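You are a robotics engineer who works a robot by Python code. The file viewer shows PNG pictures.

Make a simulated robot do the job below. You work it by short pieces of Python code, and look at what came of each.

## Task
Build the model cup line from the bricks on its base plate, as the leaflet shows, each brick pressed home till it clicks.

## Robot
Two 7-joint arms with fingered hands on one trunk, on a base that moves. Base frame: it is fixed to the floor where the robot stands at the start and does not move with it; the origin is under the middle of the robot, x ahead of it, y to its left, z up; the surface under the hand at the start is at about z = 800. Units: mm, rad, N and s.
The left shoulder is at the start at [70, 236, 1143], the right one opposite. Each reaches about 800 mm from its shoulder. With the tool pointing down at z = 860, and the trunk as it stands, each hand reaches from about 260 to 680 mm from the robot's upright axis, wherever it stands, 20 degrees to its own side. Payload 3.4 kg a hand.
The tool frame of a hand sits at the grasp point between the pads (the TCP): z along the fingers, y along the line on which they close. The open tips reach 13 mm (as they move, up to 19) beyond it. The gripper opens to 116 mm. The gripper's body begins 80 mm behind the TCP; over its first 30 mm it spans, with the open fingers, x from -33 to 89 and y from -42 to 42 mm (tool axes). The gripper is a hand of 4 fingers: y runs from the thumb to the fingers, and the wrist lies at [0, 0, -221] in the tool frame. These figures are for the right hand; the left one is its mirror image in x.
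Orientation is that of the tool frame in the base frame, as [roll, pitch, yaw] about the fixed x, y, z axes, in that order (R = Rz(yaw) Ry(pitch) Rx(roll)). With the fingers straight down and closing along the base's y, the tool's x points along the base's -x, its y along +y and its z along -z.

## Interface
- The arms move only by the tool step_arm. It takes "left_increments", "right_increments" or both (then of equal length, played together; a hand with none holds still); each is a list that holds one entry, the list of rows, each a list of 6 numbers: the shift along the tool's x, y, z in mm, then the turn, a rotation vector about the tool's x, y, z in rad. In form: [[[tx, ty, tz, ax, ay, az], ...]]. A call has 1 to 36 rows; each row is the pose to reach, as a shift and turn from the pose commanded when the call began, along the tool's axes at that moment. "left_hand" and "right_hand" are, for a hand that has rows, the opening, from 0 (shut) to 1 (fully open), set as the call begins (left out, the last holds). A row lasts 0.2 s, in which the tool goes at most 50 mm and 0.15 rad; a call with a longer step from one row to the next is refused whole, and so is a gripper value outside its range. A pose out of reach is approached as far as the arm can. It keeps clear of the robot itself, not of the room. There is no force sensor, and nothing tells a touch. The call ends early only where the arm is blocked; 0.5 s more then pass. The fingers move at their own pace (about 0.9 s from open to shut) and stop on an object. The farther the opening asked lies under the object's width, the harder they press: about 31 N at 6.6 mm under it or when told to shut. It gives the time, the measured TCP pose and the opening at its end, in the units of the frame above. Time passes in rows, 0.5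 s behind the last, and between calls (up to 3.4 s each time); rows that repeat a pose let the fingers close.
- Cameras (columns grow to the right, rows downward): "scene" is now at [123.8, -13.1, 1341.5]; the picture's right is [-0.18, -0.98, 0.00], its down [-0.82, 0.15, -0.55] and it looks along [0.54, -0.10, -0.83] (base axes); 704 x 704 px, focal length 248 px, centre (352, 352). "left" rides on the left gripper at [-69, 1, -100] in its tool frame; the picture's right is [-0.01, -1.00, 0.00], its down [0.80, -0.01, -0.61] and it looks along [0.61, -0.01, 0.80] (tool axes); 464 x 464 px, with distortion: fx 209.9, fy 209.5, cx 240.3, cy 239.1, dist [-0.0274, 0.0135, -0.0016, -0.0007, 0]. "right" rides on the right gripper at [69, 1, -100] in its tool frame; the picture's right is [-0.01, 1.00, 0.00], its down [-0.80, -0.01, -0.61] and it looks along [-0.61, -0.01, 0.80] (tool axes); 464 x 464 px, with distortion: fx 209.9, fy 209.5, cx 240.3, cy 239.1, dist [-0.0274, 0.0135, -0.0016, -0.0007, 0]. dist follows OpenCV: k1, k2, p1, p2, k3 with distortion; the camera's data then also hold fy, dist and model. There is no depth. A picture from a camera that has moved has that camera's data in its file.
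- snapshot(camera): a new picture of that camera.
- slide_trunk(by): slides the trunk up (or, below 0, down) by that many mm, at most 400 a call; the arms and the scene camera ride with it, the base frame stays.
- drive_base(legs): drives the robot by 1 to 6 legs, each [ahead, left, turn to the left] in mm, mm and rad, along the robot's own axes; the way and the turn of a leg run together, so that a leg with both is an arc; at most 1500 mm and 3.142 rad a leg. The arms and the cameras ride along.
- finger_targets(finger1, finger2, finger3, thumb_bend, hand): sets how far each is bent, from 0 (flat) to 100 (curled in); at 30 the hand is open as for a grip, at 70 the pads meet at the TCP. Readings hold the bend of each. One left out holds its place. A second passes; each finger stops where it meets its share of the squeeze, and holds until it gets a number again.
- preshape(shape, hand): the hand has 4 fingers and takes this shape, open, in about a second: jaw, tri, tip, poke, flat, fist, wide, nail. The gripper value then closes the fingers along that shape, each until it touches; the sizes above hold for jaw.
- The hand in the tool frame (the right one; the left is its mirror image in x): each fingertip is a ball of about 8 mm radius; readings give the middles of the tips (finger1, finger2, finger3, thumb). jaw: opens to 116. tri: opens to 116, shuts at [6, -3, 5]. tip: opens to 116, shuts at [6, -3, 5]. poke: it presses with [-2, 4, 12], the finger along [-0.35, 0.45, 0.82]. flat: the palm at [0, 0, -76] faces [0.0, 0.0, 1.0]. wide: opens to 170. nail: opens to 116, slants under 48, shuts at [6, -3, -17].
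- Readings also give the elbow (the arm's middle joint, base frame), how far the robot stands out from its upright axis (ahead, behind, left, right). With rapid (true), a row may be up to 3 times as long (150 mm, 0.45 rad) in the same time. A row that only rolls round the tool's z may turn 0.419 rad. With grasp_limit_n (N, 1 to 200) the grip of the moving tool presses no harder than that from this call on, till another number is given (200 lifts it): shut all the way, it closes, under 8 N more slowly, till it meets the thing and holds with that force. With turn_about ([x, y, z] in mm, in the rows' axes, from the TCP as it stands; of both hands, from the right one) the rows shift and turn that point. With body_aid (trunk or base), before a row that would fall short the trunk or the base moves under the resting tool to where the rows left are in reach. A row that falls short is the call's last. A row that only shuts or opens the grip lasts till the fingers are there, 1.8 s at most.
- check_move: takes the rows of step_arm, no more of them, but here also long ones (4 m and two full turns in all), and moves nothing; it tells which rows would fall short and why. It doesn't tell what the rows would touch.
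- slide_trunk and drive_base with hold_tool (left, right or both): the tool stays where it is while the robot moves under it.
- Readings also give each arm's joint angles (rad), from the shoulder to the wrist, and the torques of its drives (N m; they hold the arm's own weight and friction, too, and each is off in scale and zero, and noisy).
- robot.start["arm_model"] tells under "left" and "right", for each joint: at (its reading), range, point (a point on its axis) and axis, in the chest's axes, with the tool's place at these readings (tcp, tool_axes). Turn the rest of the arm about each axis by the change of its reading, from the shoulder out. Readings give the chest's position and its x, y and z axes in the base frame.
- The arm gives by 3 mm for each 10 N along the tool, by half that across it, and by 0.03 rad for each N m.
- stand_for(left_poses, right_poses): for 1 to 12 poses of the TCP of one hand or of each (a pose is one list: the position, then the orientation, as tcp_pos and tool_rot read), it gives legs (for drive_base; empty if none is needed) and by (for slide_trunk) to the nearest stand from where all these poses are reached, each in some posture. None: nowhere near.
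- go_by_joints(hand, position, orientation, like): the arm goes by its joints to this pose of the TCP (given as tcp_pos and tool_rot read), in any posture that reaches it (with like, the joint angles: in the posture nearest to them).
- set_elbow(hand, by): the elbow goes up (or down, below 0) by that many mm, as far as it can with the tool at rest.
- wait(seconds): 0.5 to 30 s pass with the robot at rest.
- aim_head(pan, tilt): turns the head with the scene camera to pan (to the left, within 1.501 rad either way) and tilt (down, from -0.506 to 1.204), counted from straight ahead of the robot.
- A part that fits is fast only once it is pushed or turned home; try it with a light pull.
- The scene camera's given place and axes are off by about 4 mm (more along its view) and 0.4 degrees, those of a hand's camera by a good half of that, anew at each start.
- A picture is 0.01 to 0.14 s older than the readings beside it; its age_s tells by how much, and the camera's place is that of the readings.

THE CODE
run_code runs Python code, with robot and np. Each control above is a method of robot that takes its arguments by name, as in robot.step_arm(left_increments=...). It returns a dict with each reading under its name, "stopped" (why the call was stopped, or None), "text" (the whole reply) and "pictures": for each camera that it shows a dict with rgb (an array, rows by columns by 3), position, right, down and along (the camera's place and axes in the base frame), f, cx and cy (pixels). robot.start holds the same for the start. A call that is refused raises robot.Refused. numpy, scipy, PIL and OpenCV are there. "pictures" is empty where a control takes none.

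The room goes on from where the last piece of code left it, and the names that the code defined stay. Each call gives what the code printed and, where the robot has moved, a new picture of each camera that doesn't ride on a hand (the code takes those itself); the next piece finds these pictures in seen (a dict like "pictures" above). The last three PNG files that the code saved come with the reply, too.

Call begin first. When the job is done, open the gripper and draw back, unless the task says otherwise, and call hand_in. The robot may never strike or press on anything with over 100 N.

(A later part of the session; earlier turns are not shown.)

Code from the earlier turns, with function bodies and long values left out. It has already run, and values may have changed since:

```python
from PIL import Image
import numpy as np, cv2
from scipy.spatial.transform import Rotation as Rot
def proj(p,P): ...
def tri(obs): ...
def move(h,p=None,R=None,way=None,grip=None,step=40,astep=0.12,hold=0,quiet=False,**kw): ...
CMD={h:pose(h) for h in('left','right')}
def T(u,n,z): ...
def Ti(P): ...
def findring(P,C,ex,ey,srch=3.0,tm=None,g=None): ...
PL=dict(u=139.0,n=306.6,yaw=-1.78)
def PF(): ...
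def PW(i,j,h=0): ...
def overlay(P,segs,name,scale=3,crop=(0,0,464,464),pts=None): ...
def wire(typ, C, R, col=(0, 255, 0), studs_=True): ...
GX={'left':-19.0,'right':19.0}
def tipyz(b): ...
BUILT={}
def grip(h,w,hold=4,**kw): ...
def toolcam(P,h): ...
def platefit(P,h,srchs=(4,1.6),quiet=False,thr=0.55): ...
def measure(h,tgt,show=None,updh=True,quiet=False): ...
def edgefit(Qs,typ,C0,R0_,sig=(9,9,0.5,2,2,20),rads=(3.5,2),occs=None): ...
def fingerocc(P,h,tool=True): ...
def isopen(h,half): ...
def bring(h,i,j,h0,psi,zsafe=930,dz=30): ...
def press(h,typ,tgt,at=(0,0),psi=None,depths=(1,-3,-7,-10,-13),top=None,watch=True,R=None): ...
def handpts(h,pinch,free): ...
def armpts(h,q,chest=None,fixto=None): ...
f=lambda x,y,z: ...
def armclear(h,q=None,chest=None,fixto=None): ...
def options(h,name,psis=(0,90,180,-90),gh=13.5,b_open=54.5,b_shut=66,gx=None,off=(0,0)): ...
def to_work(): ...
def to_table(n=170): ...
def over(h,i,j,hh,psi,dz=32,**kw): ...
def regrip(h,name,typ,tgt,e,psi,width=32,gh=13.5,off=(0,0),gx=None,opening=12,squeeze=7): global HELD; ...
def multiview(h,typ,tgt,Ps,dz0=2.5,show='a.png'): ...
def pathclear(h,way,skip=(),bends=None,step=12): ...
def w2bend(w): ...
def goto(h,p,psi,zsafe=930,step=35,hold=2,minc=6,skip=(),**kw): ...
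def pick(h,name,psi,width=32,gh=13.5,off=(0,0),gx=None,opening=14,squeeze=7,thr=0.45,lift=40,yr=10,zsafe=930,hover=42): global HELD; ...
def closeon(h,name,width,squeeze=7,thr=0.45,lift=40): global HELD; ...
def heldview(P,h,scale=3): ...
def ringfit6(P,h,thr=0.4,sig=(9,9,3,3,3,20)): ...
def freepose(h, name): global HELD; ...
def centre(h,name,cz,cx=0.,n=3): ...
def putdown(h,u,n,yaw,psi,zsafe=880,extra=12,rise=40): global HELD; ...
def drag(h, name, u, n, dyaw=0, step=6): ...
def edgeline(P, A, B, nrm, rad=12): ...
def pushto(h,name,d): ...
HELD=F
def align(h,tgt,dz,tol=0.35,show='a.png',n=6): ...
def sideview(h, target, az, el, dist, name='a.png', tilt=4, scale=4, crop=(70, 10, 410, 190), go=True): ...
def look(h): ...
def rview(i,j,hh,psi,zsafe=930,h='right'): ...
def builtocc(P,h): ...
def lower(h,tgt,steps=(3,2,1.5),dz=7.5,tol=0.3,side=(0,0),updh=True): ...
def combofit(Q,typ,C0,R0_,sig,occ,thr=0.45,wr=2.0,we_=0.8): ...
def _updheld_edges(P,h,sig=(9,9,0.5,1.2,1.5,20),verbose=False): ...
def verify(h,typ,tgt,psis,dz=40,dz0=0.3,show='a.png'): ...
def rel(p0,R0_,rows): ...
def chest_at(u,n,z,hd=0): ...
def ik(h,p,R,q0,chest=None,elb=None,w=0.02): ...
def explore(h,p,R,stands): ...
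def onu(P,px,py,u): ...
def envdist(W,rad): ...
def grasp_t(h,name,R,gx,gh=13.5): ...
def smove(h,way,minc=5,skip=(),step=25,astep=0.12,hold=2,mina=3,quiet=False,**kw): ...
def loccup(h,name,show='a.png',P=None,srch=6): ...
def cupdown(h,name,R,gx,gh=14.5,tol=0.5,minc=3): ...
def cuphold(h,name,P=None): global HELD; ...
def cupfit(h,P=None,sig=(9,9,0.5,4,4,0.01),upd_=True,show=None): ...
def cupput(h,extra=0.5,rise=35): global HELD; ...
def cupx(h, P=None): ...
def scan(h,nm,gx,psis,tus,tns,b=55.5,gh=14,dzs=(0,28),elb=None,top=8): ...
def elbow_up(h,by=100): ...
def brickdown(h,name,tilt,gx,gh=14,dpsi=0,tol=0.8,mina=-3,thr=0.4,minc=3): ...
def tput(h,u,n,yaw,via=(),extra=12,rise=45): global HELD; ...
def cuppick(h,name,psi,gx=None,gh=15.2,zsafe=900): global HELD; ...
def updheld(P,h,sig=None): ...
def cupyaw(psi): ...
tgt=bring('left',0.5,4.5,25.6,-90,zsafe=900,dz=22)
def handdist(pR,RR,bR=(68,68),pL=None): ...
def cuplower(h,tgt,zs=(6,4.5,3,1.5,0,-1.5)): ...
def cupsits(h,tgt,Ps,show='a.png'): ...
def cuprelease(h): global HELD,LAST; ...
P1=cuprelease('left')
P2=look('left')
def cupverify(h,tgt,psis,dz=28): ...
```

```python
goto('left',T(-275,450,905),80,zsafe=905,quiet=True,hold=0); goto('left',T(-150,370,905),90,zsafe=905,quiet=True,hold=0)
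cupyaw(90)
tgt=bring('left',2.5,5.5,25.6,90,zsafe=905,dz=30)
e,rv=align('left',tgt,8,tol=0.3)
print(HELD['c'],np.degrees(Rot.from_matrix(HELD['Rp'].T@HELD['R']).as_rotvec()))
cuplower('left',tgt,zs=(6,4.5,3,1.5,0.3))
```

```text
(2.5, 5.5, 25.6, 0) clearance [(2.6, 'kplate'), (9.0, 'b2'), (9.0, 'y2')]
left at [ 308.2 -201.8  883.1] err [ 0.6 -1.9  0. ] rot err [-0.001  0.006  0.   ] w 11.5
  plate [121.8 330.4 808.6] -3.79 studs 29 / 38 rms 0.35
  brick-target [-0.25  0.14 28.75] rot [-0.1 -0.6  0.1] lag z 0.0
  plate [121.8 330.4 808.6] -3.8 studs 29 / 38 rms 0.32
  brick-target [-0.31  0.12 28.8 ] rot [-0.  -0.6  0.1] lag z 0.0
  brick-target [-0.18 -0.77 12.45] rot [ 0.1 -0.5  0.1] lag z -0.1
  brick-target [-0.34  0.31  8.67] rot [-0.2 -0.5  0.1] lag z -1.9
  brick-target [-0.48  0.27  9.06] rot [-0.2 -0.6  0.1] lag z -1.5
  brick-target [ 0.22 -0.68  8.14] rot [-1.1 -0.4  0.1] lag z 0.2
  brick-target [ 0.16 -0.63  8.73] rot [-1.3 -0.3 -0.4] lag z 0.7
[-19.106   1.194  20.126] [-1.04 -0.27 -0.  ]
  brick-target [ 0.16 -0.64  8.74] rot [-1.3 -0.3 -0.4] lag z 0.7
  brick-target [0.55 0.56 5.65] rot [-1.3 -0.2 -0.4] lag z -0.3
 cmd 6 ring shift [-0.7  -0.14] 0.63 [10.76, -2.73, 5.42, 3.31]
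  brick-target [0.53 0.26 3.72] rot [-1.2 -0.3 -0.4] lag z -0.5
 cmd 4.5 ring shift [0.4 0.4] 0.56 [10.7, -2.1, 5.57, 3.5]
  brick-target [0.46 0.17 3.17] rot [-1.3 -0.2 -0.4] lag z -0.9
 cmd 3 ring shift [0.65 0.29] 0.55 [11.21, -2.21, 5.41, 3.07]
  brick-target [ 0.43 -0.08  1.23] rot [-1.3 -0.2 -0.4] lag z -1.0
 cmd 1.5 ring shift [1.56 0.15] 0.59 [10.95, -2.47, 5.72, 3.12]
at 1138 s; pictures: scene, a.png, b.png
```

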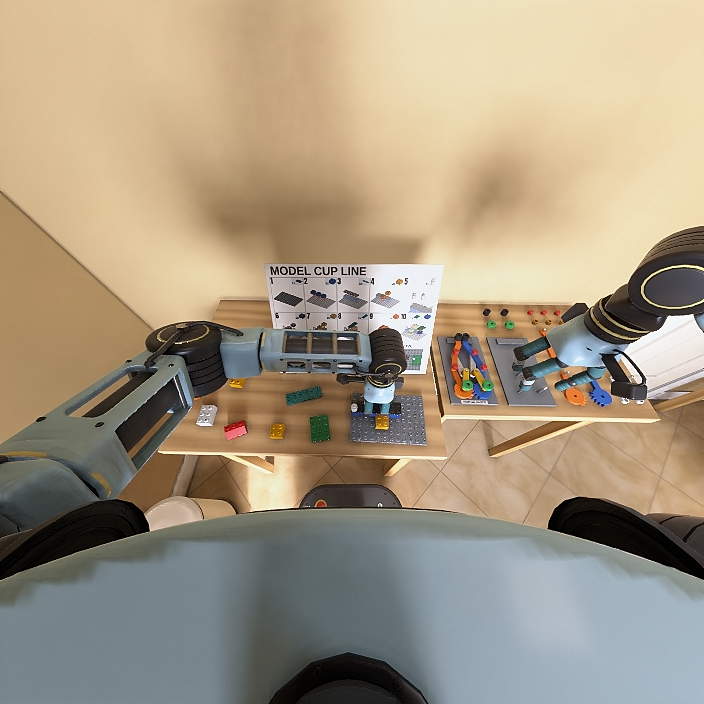

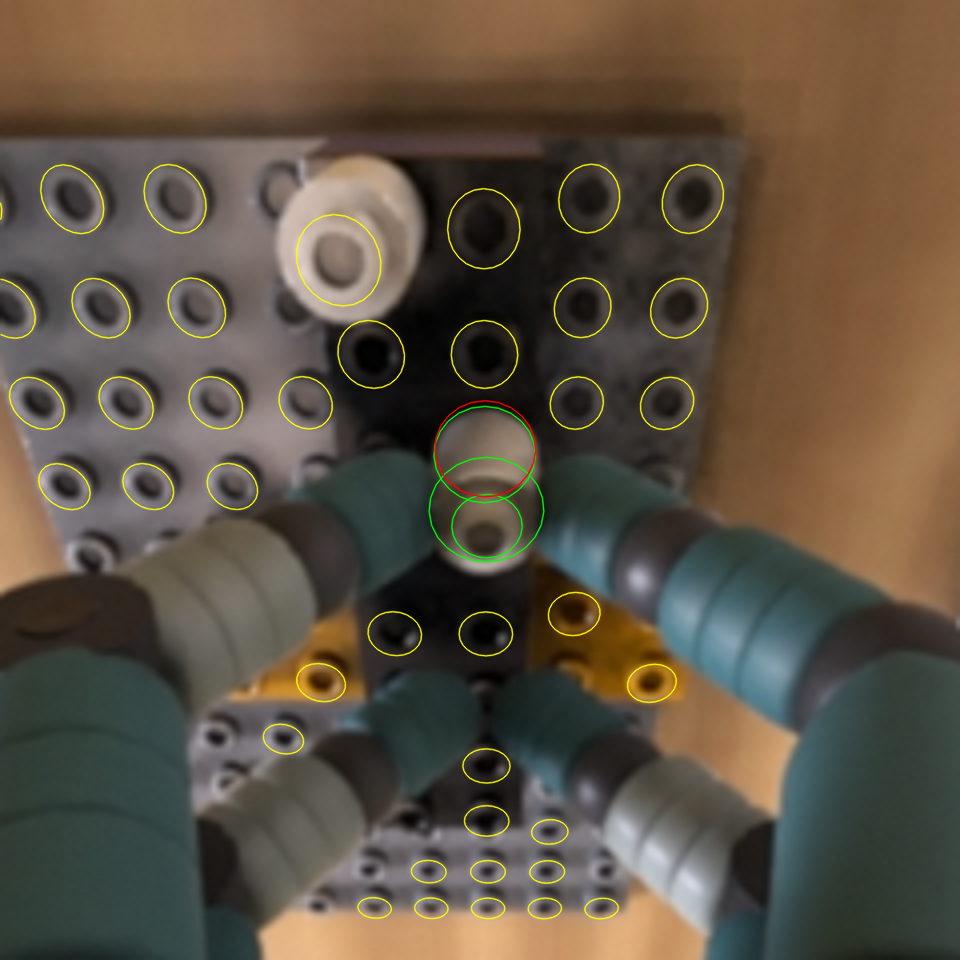

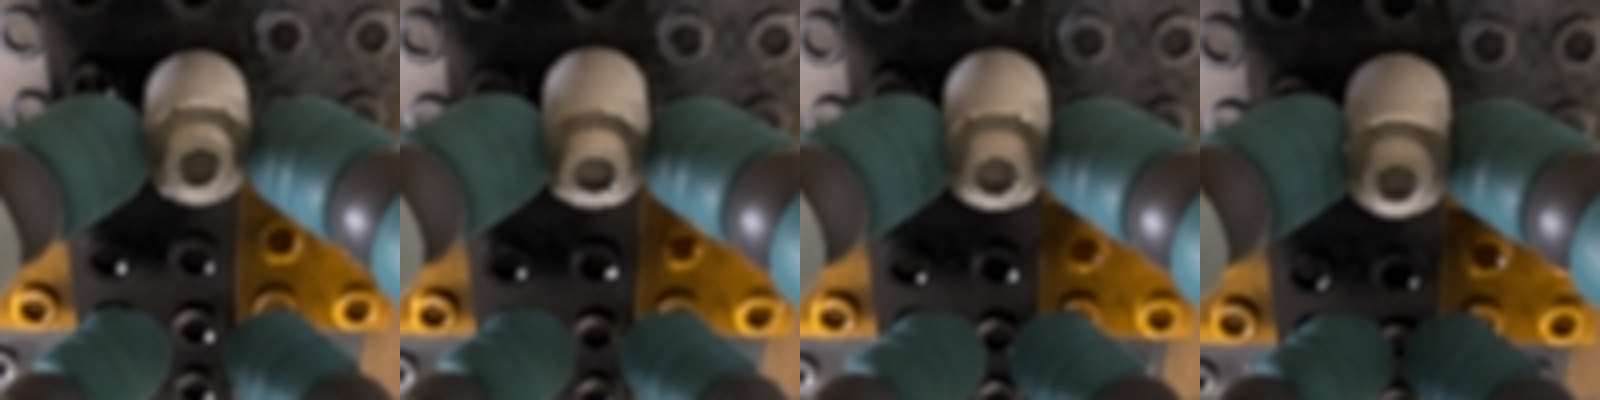

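```python
move('left',CMD['left'][0]+[0,0,8],step=2,hold=2,quiet=True); P=look('left'); print(cupx('left',P)[:2]); cupfit('left',P,sig=(9,9,3,6,6,0.01),upd_=False,show='b.png')
HELD['c']=HELD['c']+[0,0,-2.5]; cupfit('left',P,sig=(9,9,0.3,6,6,0.01))
goto('left',T(-190,380,850),90,zsafe=900,quiet=True,hold=2); cupfit('left',sig=(9,9,0.3,6,6,0.01))
P=cupput('left',extra=0.8)
```

```text
(array([1.08, 0.43, 0.  ]), 0.56)
  cup in hand [-17.98   1.28  22.46] change [ 1.1 -0.  -2.3  1.   3.6 -0.   0.1] rms 0.24 1 tilt in room [3.4 0.1]
  cup in hand [-20.05   1.24  17.66] change [-0.9 -0.  -0.   0.9  2.9 -0.  -0.5] rms 0.4 1 tilt in room [2.7 0.3]
  path clearance (17.4, 'c1', array([ 85., 357., 872.]))
  cup in hand [-20.31   1.22  17.68] change [-0.3  0.  -0.  -0.5  1.1  0.  -0.6] rms 0.32 1 tilt in room [4.  0.8]
cup bottom [-208.4  380.   801.2]
grip 16 -> 14.4 [[-19.2, 16.4, 5.2], [18.7, 15.9, 5.4], [19.5, -16.0, 4.2], [-18.5, -16.3, 4.9]] z 818.6
grip 32 -> 30.4 [[-18.9, 24.5, 4.9], [18.5, 23.8, 5.3], [19.4, -23.7, 5.4], [-17.9, -24.5, 4.8]] z 818.6
c2 ring [-207.3   380.86] 0.74 edges [-206.14  380.82  799.7 ] 0.47 43
at 1149 s; pictures: scene, b.png, a.png
```

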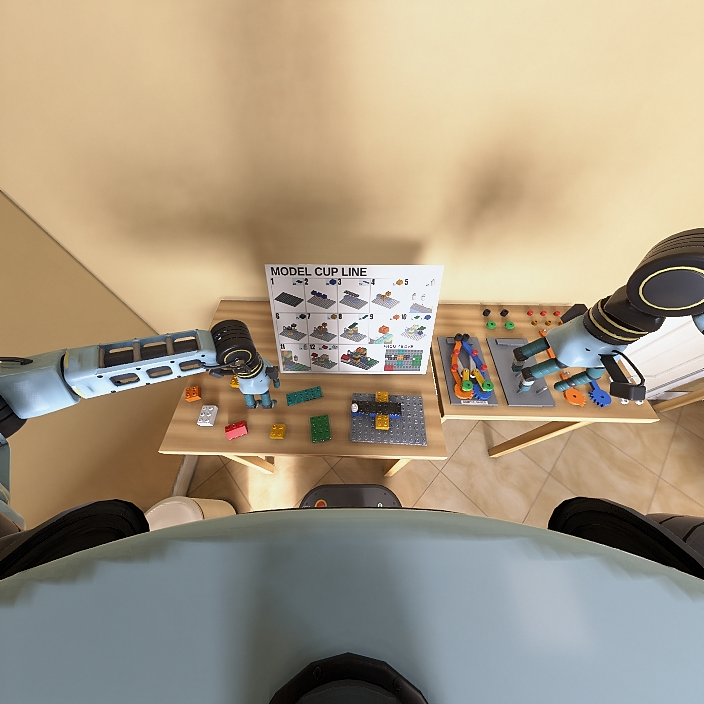

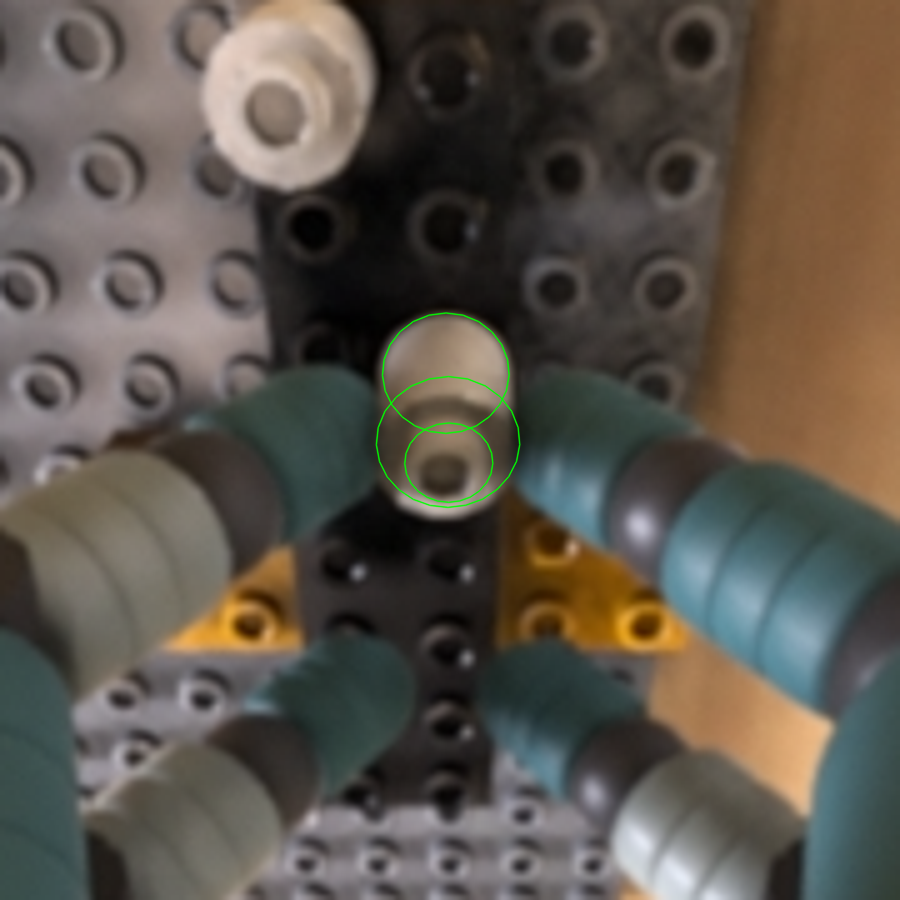

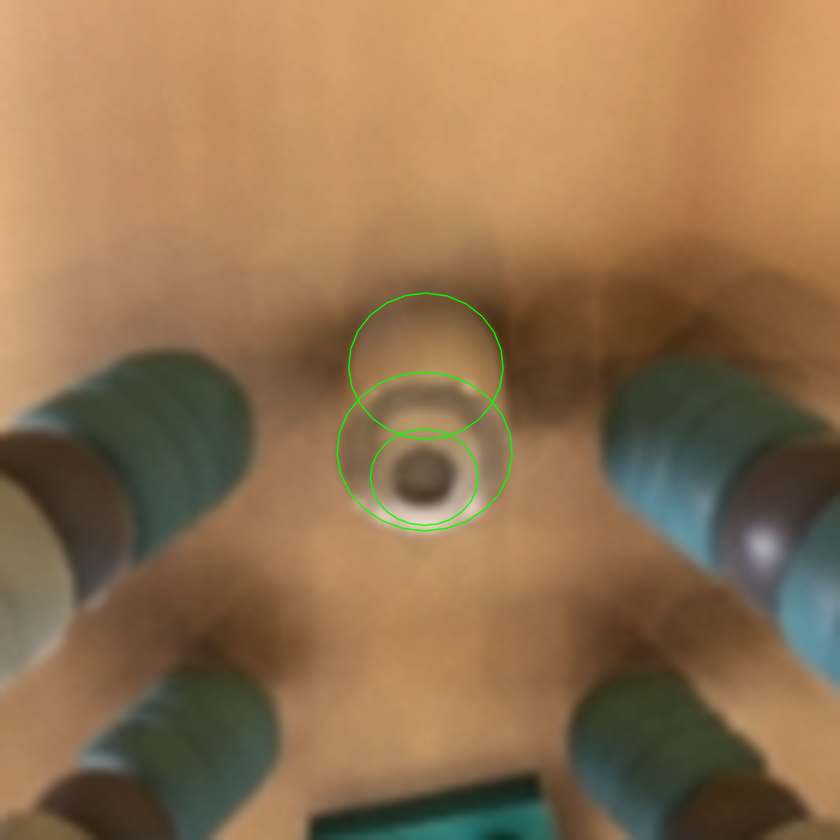

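```python
ok=cuppick('left','c2',90,zsafe=850); assert ok
cupyaw(90)
tgt=bring('left',2.5,5.5,25.6,90,zsafe=895,dz=28)
e,rv=align('left',tgt,9,tol=0.5,n=3)
def fine(h,tgt,z,aim=(0,0),tol=0.25,n=8,updh=True):
    c0,Rp=PF()
    for it in range(n):
        e,rv,P=measure(h,tgt,'a.png',quiet=True,updh=updh); d=e-[aim[0],aim[1],z]
        if np.hypot(*d[:2])<tol*1.3 and abs(d[2])<0.6 or it==n-1: break
        move(h,CMD[h][0]-Rp@(d*[0.55,0.55,0.6 if abs(d[2])>0.5 else 0]),step=2,hold=3,quiet=True)
    return e,P
e,P=fine('left',tgt,5.8,aim=(-0.15,0)); print(HELD['c'],cupx('left',P)[:2])
```

```text
[(9.6, 'teal'), (27.3, 'y4'), (41.2, 'red')]
c2 ring [-209.18  379.57] 0.81 edges [-208.91  379.59  800.55] 0.31 52
left at [-187.7  379.   826. ] hand path (11.4, 'teal') arm path (148.7, 'leaflet') arm now (149.1, 'leaflet') elbow [-426.  226. 1163.]
c2 ring [-206.84  379.2 ] 0.71 edges [-206.38  379.2   800.73] 0.41 47
  off [-0.15 -0.25  4.8 ]
c2 ring [-207.51  378.7 ] 0.73 edges [-206.64  379.02  799.98] 0.51 47
  off [-0.39 -0.01 -0.5 ]
in hand [-19.31  -0.08  19.78]
grip 19 -> 17.8 [[-18.4, 14.0, 4.1], [18.8, 13.1, 2.7], [19.2, -12.2, 3.6], [-18.3, -15.0, 2.7]] z 820.8
  ring shift [ 0.22  0.11 -0.  ] 0.71
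grip 15 -> 13.9 [[-19.8, 15.0, 4.2], [19.2, 13.4, 3.7], [18.8, -12.5, 3.6], [-18.0, -14.6, 4.1]] z 821.1
  ring shift [-0.07  0.36 -0.  ] 0.74
grip 11.5 -> 12.4 [[-19.4, 14.3, 3.6], [18.7, 8.3, 1.7], [19.7, -7.3, 2.1], [-18.3, -14.1, 4.0]] z 820.9
  ring shift [ 0.13  0.56 -0.  ] 0.72
lifted [-0.32  0.28  0.  ] 0.63 [-19.185   0.481  19.777]
(2.5, 5.5, 25.6, 0) clearance [(2.3, 'kplate'), (8.7, 'b2'), (8.7, 'y2')]
left at [ 307.4 -201.9  879.9] err [-0.9 -0.4 -0.9] rot err [ 0.002  0.001 -0.002] w 10.6
  held [-19.62   0.68  19.81] x [-0.4 -0.2 -0.   0.1 -0.3 -0.  -0.5] rms 0.3 1
  plate [120.9 329.5 808. ] -3.82 studs 28 / 36 rms 0.35
  brick-target [ 0.32  0.65 26.48] rot [ 0.3 -0.5 -0.1] lag z -0.9
  plate [120.9 329.5 808. ] -3.82 studs 28 / 38 rms 0.34
  brick-target [ 0.34  0.61 26.5 ] rot [ 0.3 -0.5 -0.1] lag z -0.9
  brick-target [ 0.33  0.6  12.93] rot [-0.5 -0.4 -0.2] lag z -1.1
  brick-target [ 0.09  0.08 10.25] rot [-0.3 -0.2  0.4] lag z -1.2
  brick-target [ 0.1   0.14 10.24] rot [-0.4 -0.2  0.4] lag z -1.2
  brick-target [-0.04  0.13  7.21] rot [-0.6 -0.3  0.3] lag z -1.0
  brick-target [-0.14  0.09  6.58] rot [-0.5 -0.3  0.3] lag z -0.5
  brick-target [-0.21 -0.03  5.99] rot [-0.5 -0.3  0.3] lag z -0.6
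[-19.521   1.004  19.81 ] (array([-0.58, -0.15,  0.  ]), 0.64)
at 1171 s; pictures: scene, b.png, a.png
```

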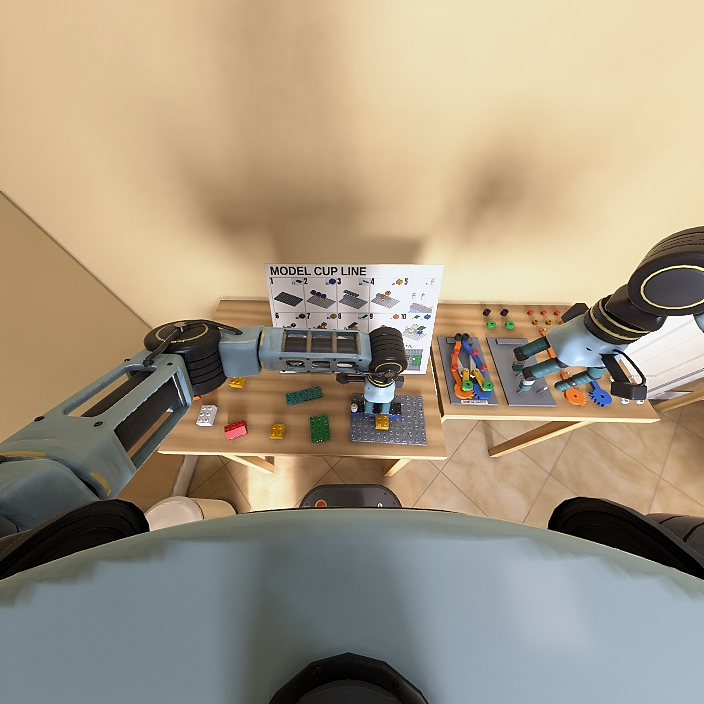

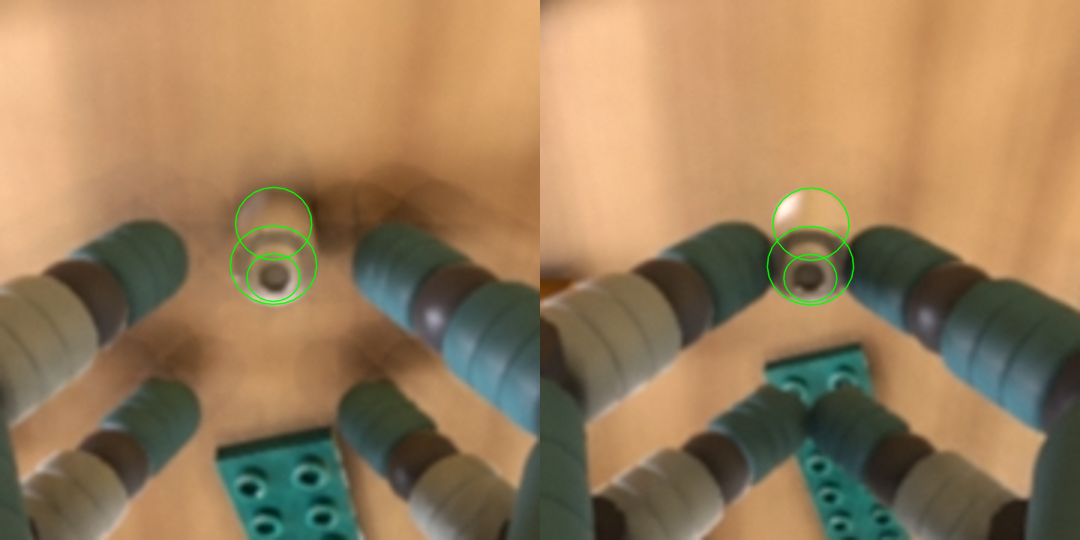

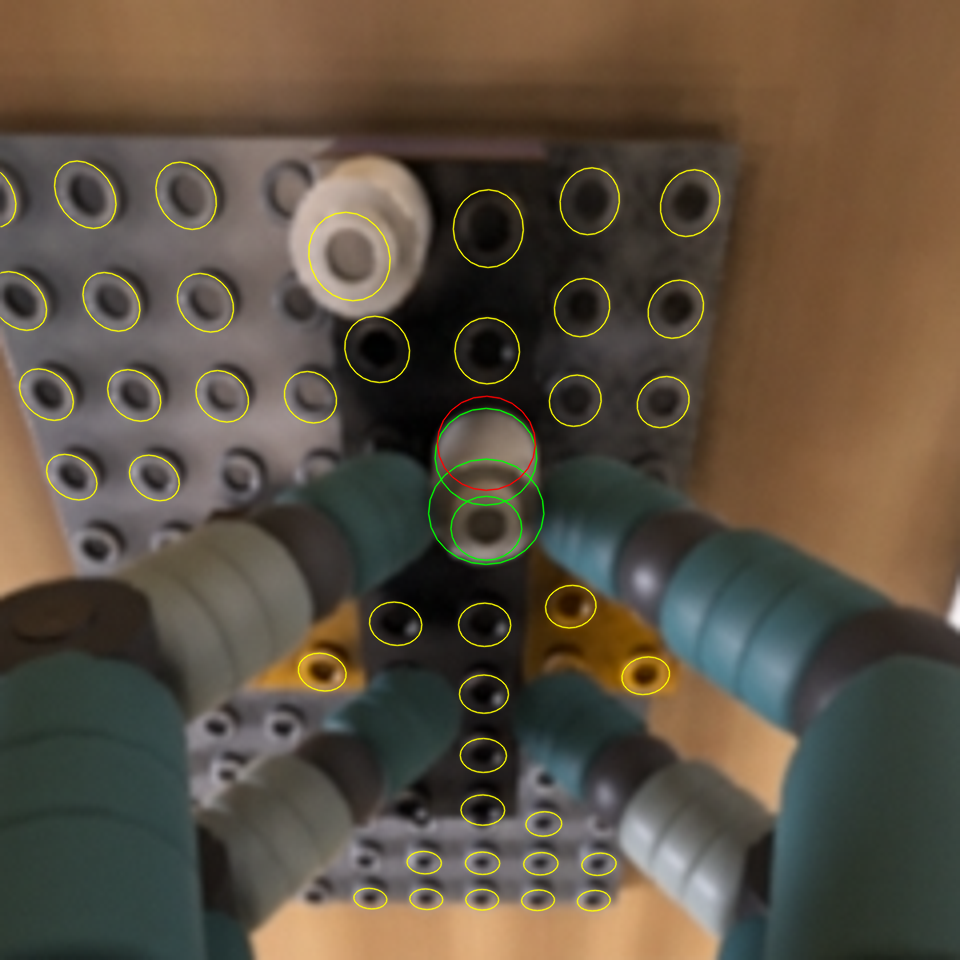

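```python
def cuplower(h,tgt,aim=(0,0),zend=0.8):
    e,rv,P=measure(h,tgt,quiet=True,updh=False); c0,Rp=PF(); d0=cupx(h,P)[0]; ims=[]
    for it in range(8):
        r=move(h,CMD[h][0]+Rp@[-0.4*(e[0]-aim[0]),-0.4*(e[1]-aim[1]),-1.1],step=1.5,hold=3,quiet=True)
        e,rv,P=measure(h,tgt,'a.png',updh=False,quiet=True); d,s,_=cupx(h,P); d=d-d0
        ex=P['tcp'][1].T@Rp@[e[0],e[1],0]; print('    ring shift',d[:2].round(2),s,'cup height if upright on stud',round(e[2]+(d[0]+ex[0])*np.sign(-GX[h])*1.94,1))
        ims.append(cv2.resize(P['rgb'][160:260,190:290],(300,300),interpolation=cv2.INTER_CUBIC))
        if np.abs(d[:2]).max()>1.0 or e[2]<zend+0.5: break
    Image.fromarray(np.hstack(ims)).save('b.png'); return e
cuplower('left',tgt,aim=(-0.15,0))
```

```text
brick-target [-0.21 -0.03  5.99] rot [-0.5 -0.3  0.3] lag z -0.6
  brick-target [-0.36 -0.14  5.23] rot [-0.4 -0.3  0.4] lag z -0.4
    ring shift [ 0.04 -0.26] 0.66 cup height if upright on stud 4.6
  brick-target [ 0.41 -0.12  4.38] rot [-0.5 -0.2  0.3] lag z 0.4
    ring shift [ 0.33 -0.3 ] 0.61 cup height if upright on stud 5.8
  brick-target [ 0.07 -0.2   3.11] rot [-0.4 -0.2  0.3] lag z 0.5
    ring shift [ 0.95 -0.37] 0.64 cup height if upright on stud 5.1
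  brick-target [0.08 0.38 1.99] rot [-0.5 -0.2  0.3] lag z -0.6
    ring shift [ 1.6  -0.51] 0.71 cup height if upright on stud 5.3
at 1175 s; pictures: scene, a.png, b.png
```

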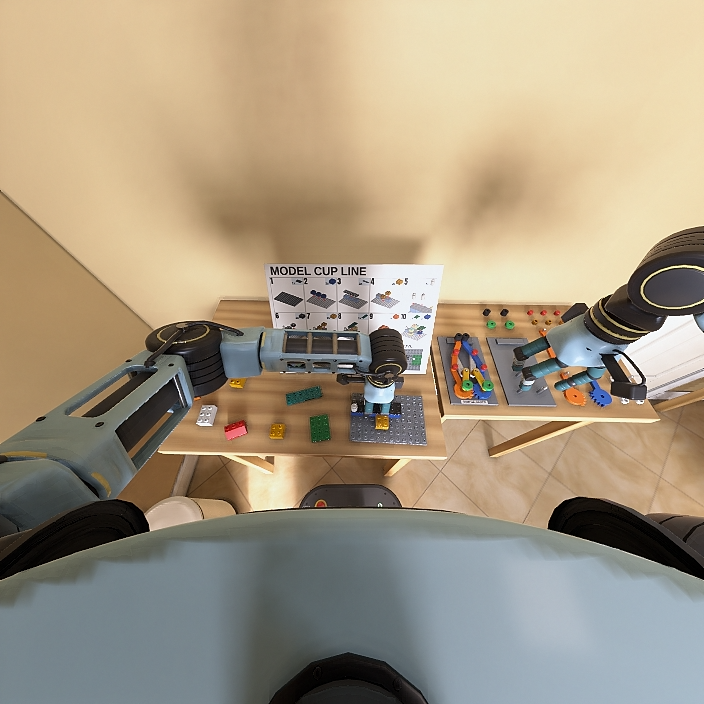

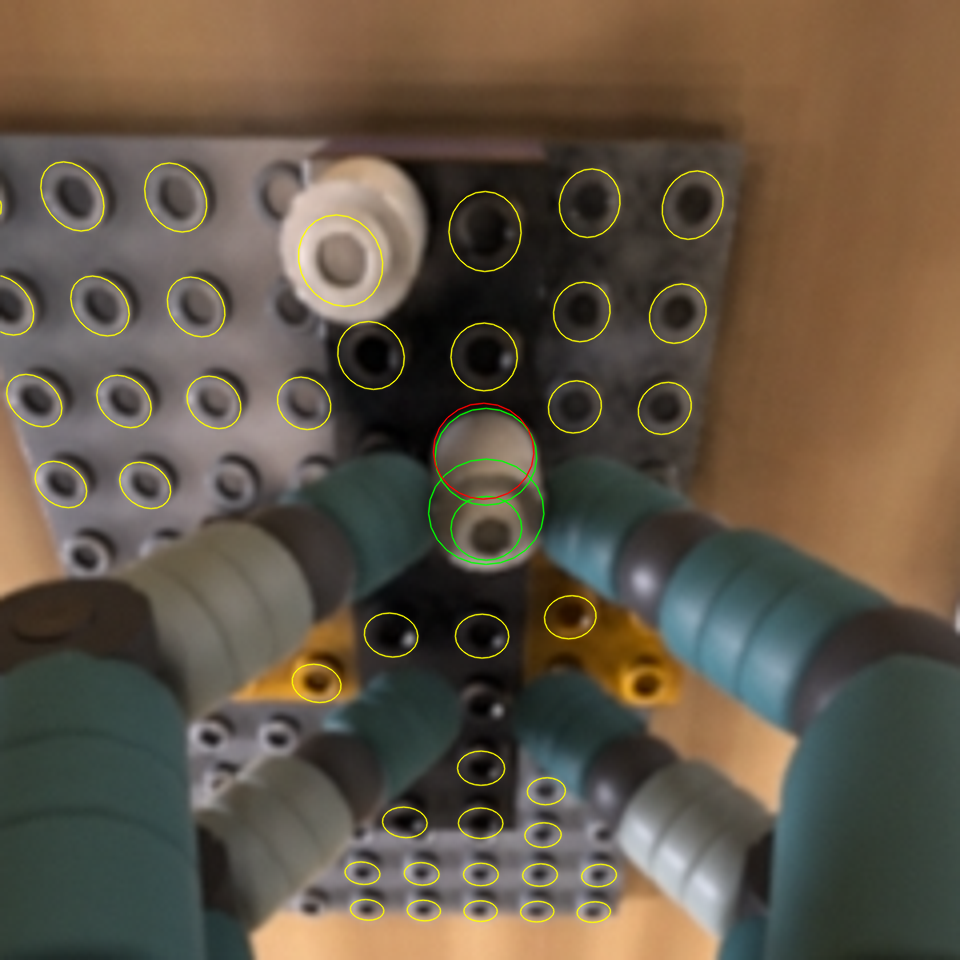

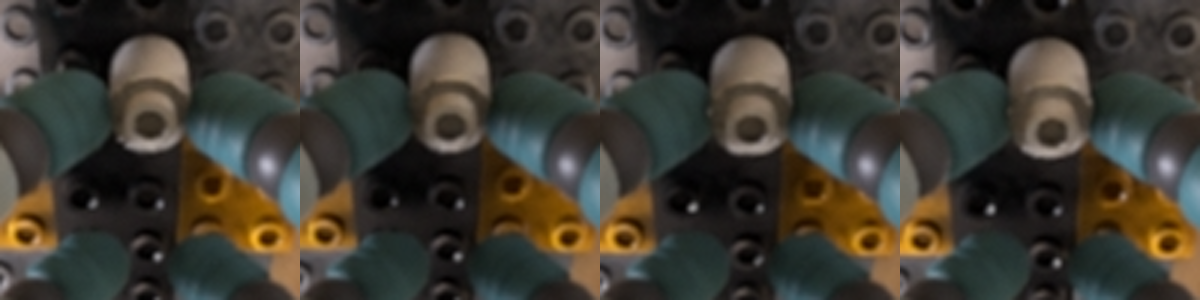

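```python
move('left',CMD['left'][0]+[0,0,2.5],step=1.5,hold=3,quiet=True); P=look('left')
HELD['c']=HELD['c']+[0,0,17.3-HELD['c'][2]]; HELD['zp']=17.3
cupfit('left',P,sig=(9,9,0.05,6,6,0.01),show='c.png')
Q=toolcam(P,'left'); print(edgefit(Q,'cup',HELD['c'],HELD['R'],(9,9,0.05,6,6,0.01),occs=[fingerocc(P,'left')])[0::2])
e,rv,P=measure('left',tgt,'a.png',updh=False)
```

```text
cup in hand [-20.19   0.96  17.3 ] change [-0.7  0.  -0.  -1.2  0.9  0.  -0.4] rms 0.37 1 tilt in room [0.8 1.8]
(array([-19.94 ,   0.99 ,  17.308]), array([ 0.246, -0.032, -0.002, -0.548,  1.149,  0.   ]), 44)
  plate [119.8 330.5 808.2] -3.82 studs 31 / 37 rms 0.33
  brick-target [-0.84 -0.03  6.75] rot [-1.7  0.7  0.4] lag z -0.1
at 1176 s; pictures: scene, c.png, a.png
```

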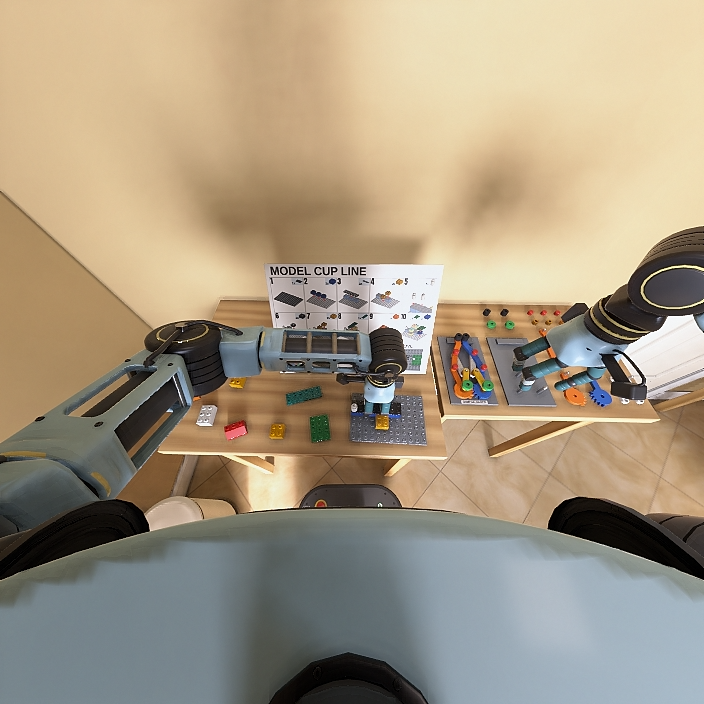

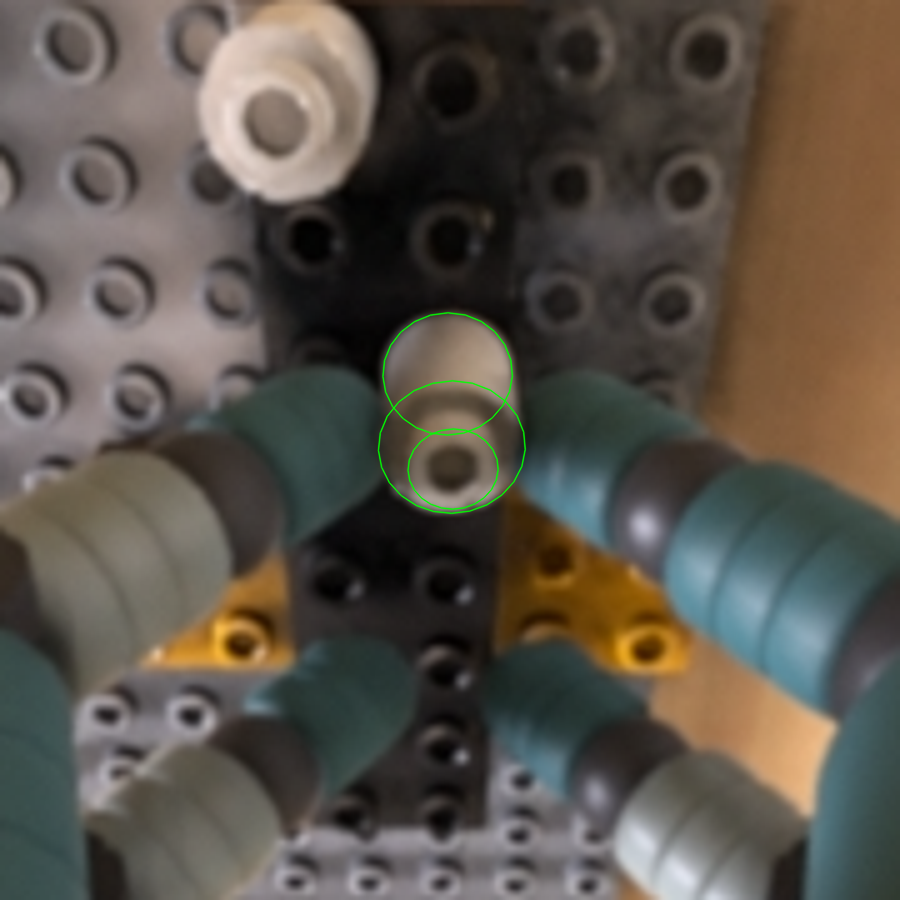

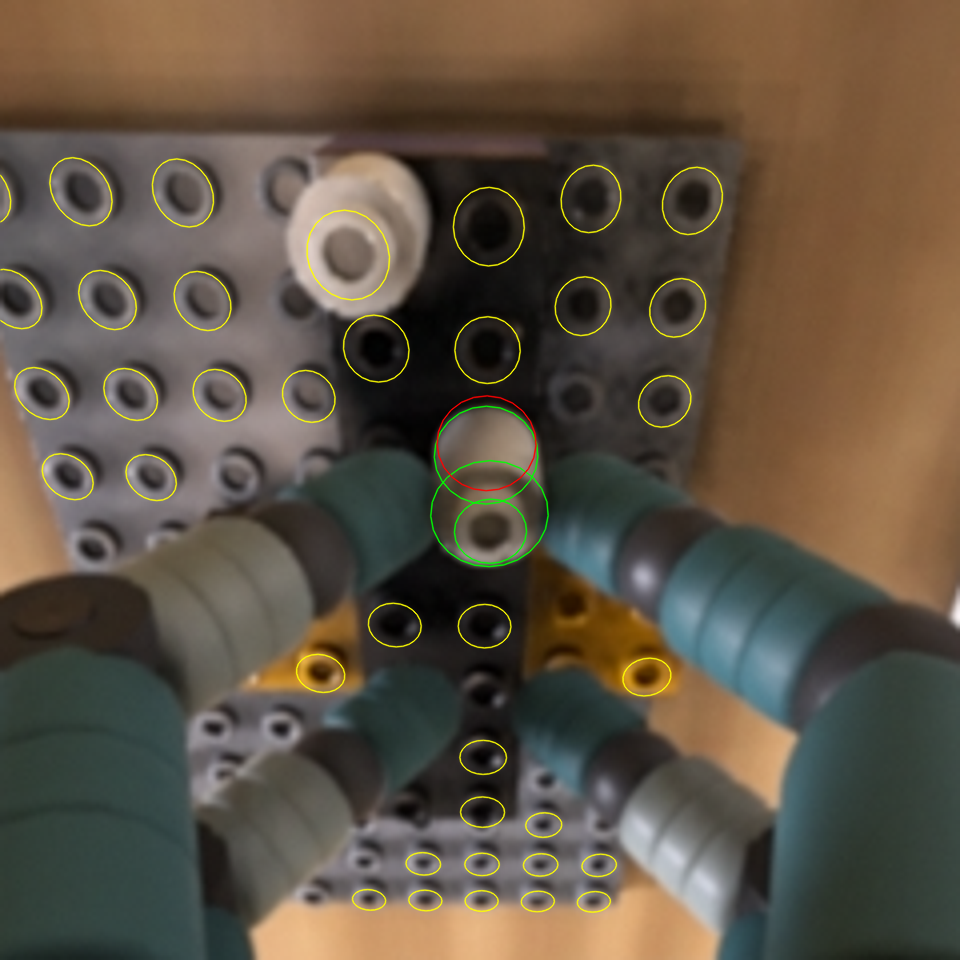

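```python
HELD['c']=np.array([-19.75,0.96,18.2]); HELD['zp']=18.2
e,P=fine('left',tgt,5.6,aim=(-0.55,-0.1),updh=False,tol=0.2)
cuplower('left',tgt,aim=(-0.55,-0.1),zend=1.2)
```

```text
brick-target [-0.4  -0.03  5.84] rot [-1.7  0.6  0.4] lag z -0.1
  brick-target [-0.4  -0.03  5.83] rot [-1.7  0.6  0.4] lag z -0.1
  brick-target [-0.45 -0.05  5.14] rot [-1.6  0.7  0.4] lag z -1.2
    ring shift [0.02 0.  ] 0.66 cup height if upright on stud 4.3
  brick-target [-0.59 -0.05  4.21] rot [-1.6  0.7  0.4] lag z -0.5
    ring shift [ 0.06 -0.04] 0.68 cup height if upright on stud 3.2
  brick-target [-0.67 -0.12  2.97] rot [-1.7  0.6  0.4] lag z -0.7
    ring shift [0.52 0.07] 0.69 cup height if upright on stud 2.7
  brick-target [-0.7  -0.18  1.78] rot [-1.7  0.6  0.3] lag z -0.1
    ring shift [1.11 0.08] 0.69 cup height if upright on stud 2.6
at 1179 s; pictures: scene, a.png, b.png
```

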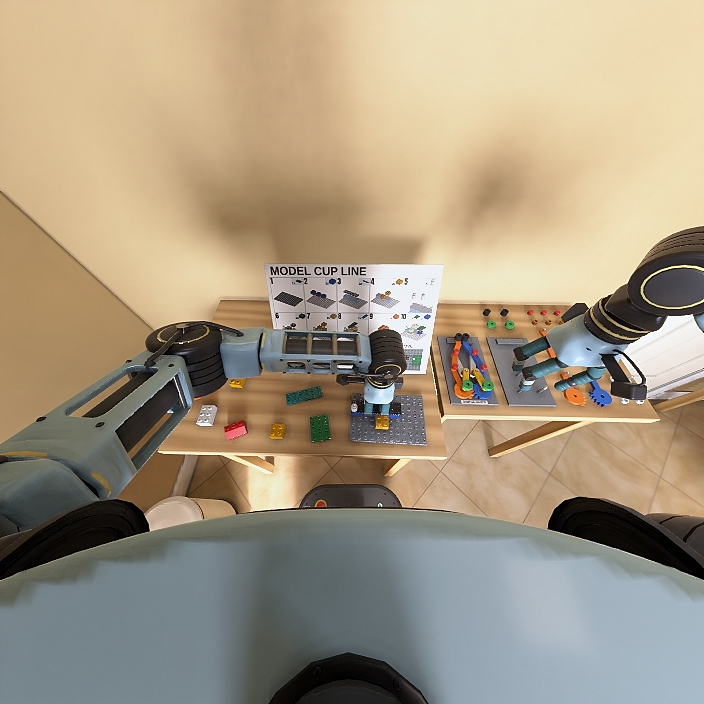

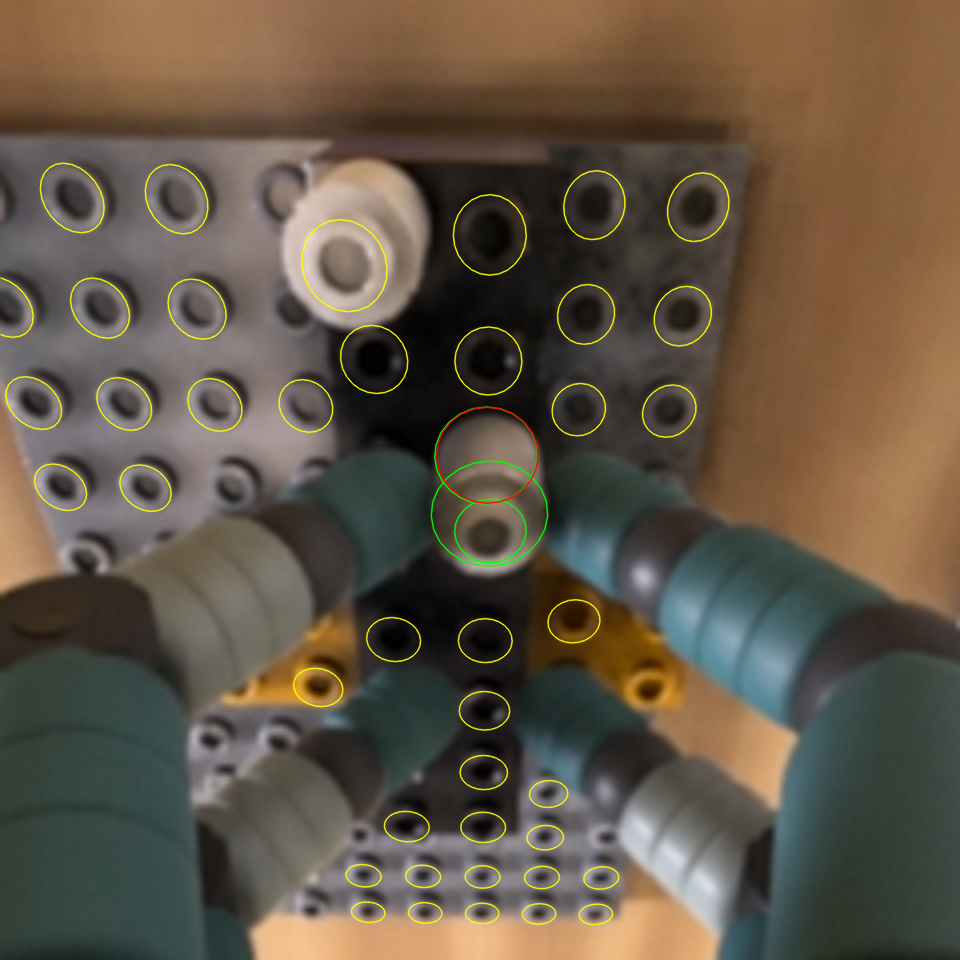

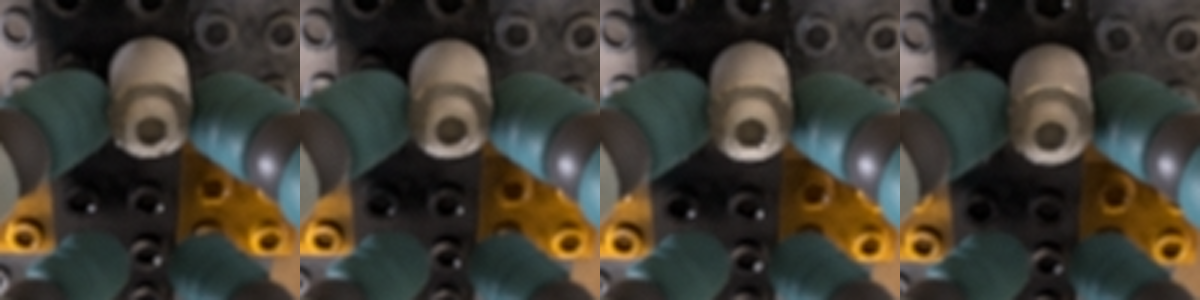

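```python
c0,Rp=PF(); h='left'
def st(lbl):
    e,rv,P=measure(h,tgt,'a.png',updh=False,quiet=True); print('   ',lbl,'ring',cupx(h,P)[0][:2],'plate',round(PL['u'],1),round(PL['n'],1),'tcp',Ti(P['tcp'][0]).round(1)); return e
move(h,CMD[h][0]+[0,0,0.9],step=1,hold=3,quiet=True); st('lifted')
move(h,CMD[h][0]+Rp@[0,-2,0],step=1,hold=3,quiet=True); st('-2')
move(h,CMD[h][0]+Rp@[0,1,0],step=1,hold=3,quiet=True); st('+1')
```

```text
brick-target [-0.71 -0.25  2.29] rot [-1.6  0.6  0.4] lag z -0.6
    lifted ring [0.54 0.12] plate 121.7 330.8 tcp [ 86.5 358.2 853.7]
  brick-target [-0.38 -0.74  2.2 ] rot [-1.4  0.7  0.1] lag z -1.8
    -2 ring [0.85 0.25] plate 121.1 328.3 tcp [ 86.  354.9 852.5]
  brick-target [-0.5   0.13  2.53] rot [-1.7  0.7  0.1] lag z -1.2
    +1 ring [0.49 0.16] plate 121.5 329.0 tcp [ 86.3 356.5 853.1]
at 1182 s; pictures: scene, a.png
```

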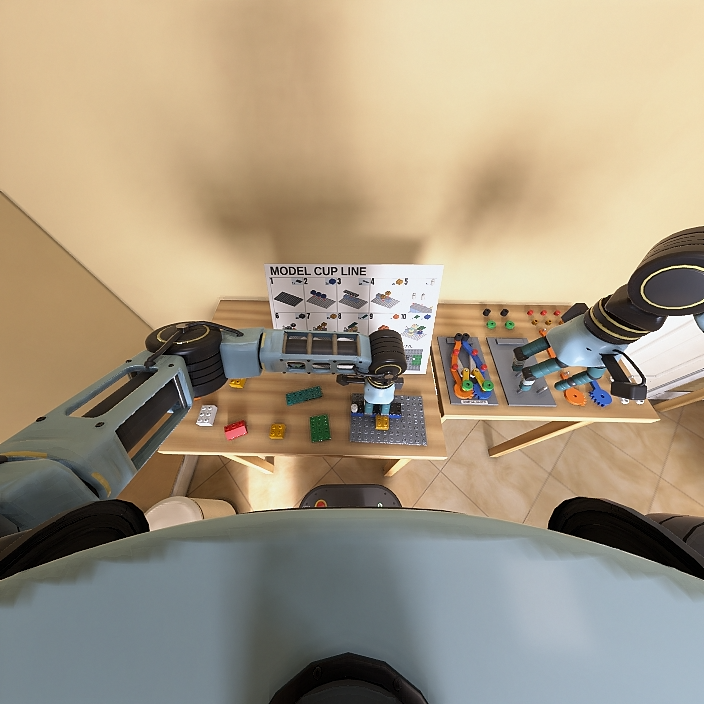

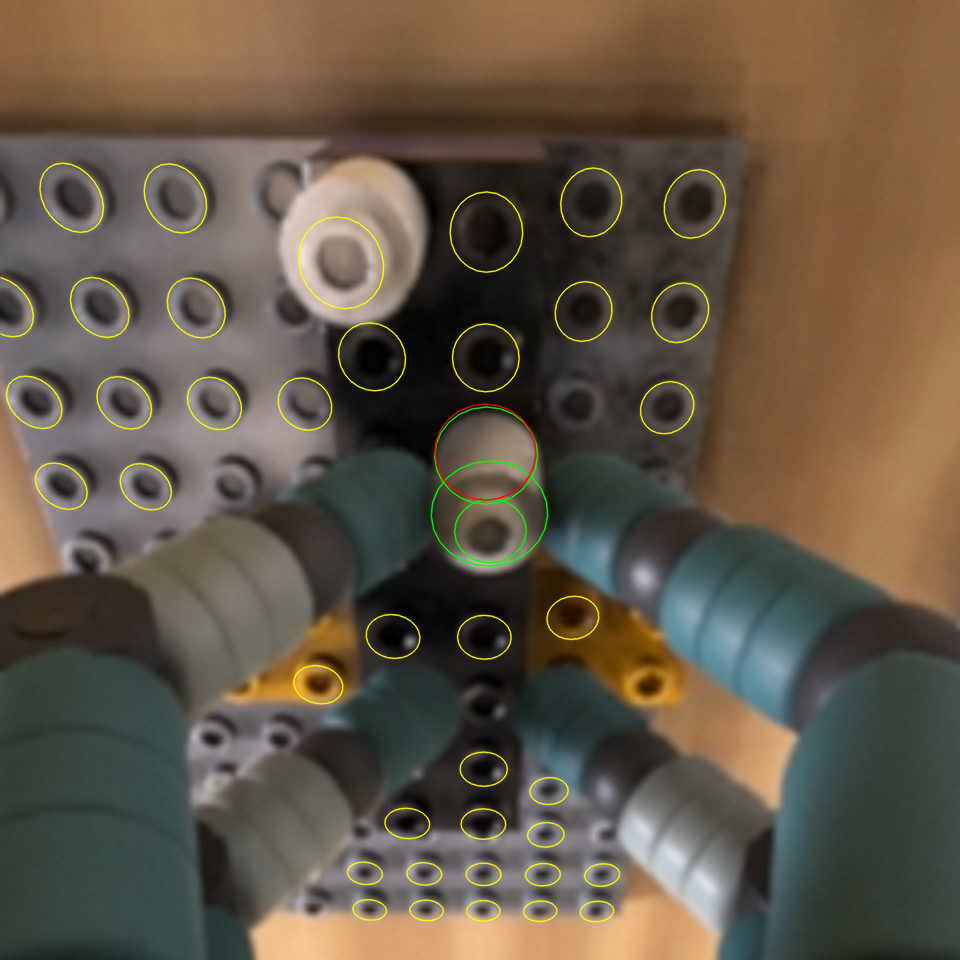

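```python
move(h,CMD[h][0]+Rp@[0,-0.3,-0.5],step=1,hold=2,quiet=True)
P1=cuprelease('left'); over('left',2.5,5.5,44.8,-30,dz=28,hold=3); P2=look('left'); e=cupsits('left',tgt,[P1,P2],'b.png')
if e[2]<3.0 and np.abs(e[:2]).max()<1.2:
    over('left',2.5,5.5,44.8,90,dz=32,hold=3); Q,info=platefit(look('left'),'left'); PL.update(u=info[0][0],n=info[0][1],yaw=info[1])
    press('left','cup',tgt,psi=90,depths=(2,0,-2,-4,-6,-8),watch=False); grip('left',32,hold=3)
    cupverify('left',tgt,(90,-60))
```

```text
grip 17 -> 16.2 [[-20.2, 17.5, 5.1], [18.9, 16.6, 5.1], [18.6, -15.0, 5.3], [-17.6, -17.2, 5.4]] z 852.6
grip 32 -> 30.5 [[-19.3, 24.5, 4.9], [19.1, 23.8, 4.7], [19.4, -24.2, 5.4], [-18.6, -23.7, 4.9]] z 852.6
  path clearance (10.5, 'c1', array([ 57., 341., 880.]))
  view: height 2.7 across -0.22 score 0.74 studs 40
  view: height 1.22 across 0.03 score 0.76 studs 48
  top of cup [0.2  0.28 2.11]
  path clearance (17.5, 'c1', array([ 57., 341., 887.]))
  plate [120.7 329.5 807.2] -3.59 studs 43 / 55 rms 0.31
 press 2 z-z0 2.5 [10.5, -2.29, 5.67, 2.8] [-1.6  0.7]
 press 0 z-z0 0.0 [9.28, -2.11, 4.5, 2.68] [-1.8  0. ]
 press -2 z-z0 -0.4 [9.02, -1.88, 4.14, 2.39] [-0.7  2. ]
 press -4 z-z0 -0.7 [8.65, -1.85, 3.42, 1.57] [-0.7  1.7]
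 press -6 z-z0 -0.9 [7.7, -1.61, 2.24, 1.55] [-0.7  1.8]
 press -8 z-z0 -1.3 [6.25, -0.98, 1.39, 1.13] [-1.7  1. ]
grip 32 -> 32.4 [[-19.1, 23.8, 3.9], [19.5, 24.0, 4.1], [19.2, -24.0, 4.7], [-17.4, -24.0, 5.6]] z 883.6
  path clearance (13.5, 'c1', array([ 49., 349., 880.]))
  view: height -1.41 across 0.22 score 0.75 studs 44
  view: height -1.77 across -0.03 score 0.68 studs 37
  top of cup [ 0.08 -0.12 -1.71]
at 1212 s; pictures: scene, b.png, a.png
```

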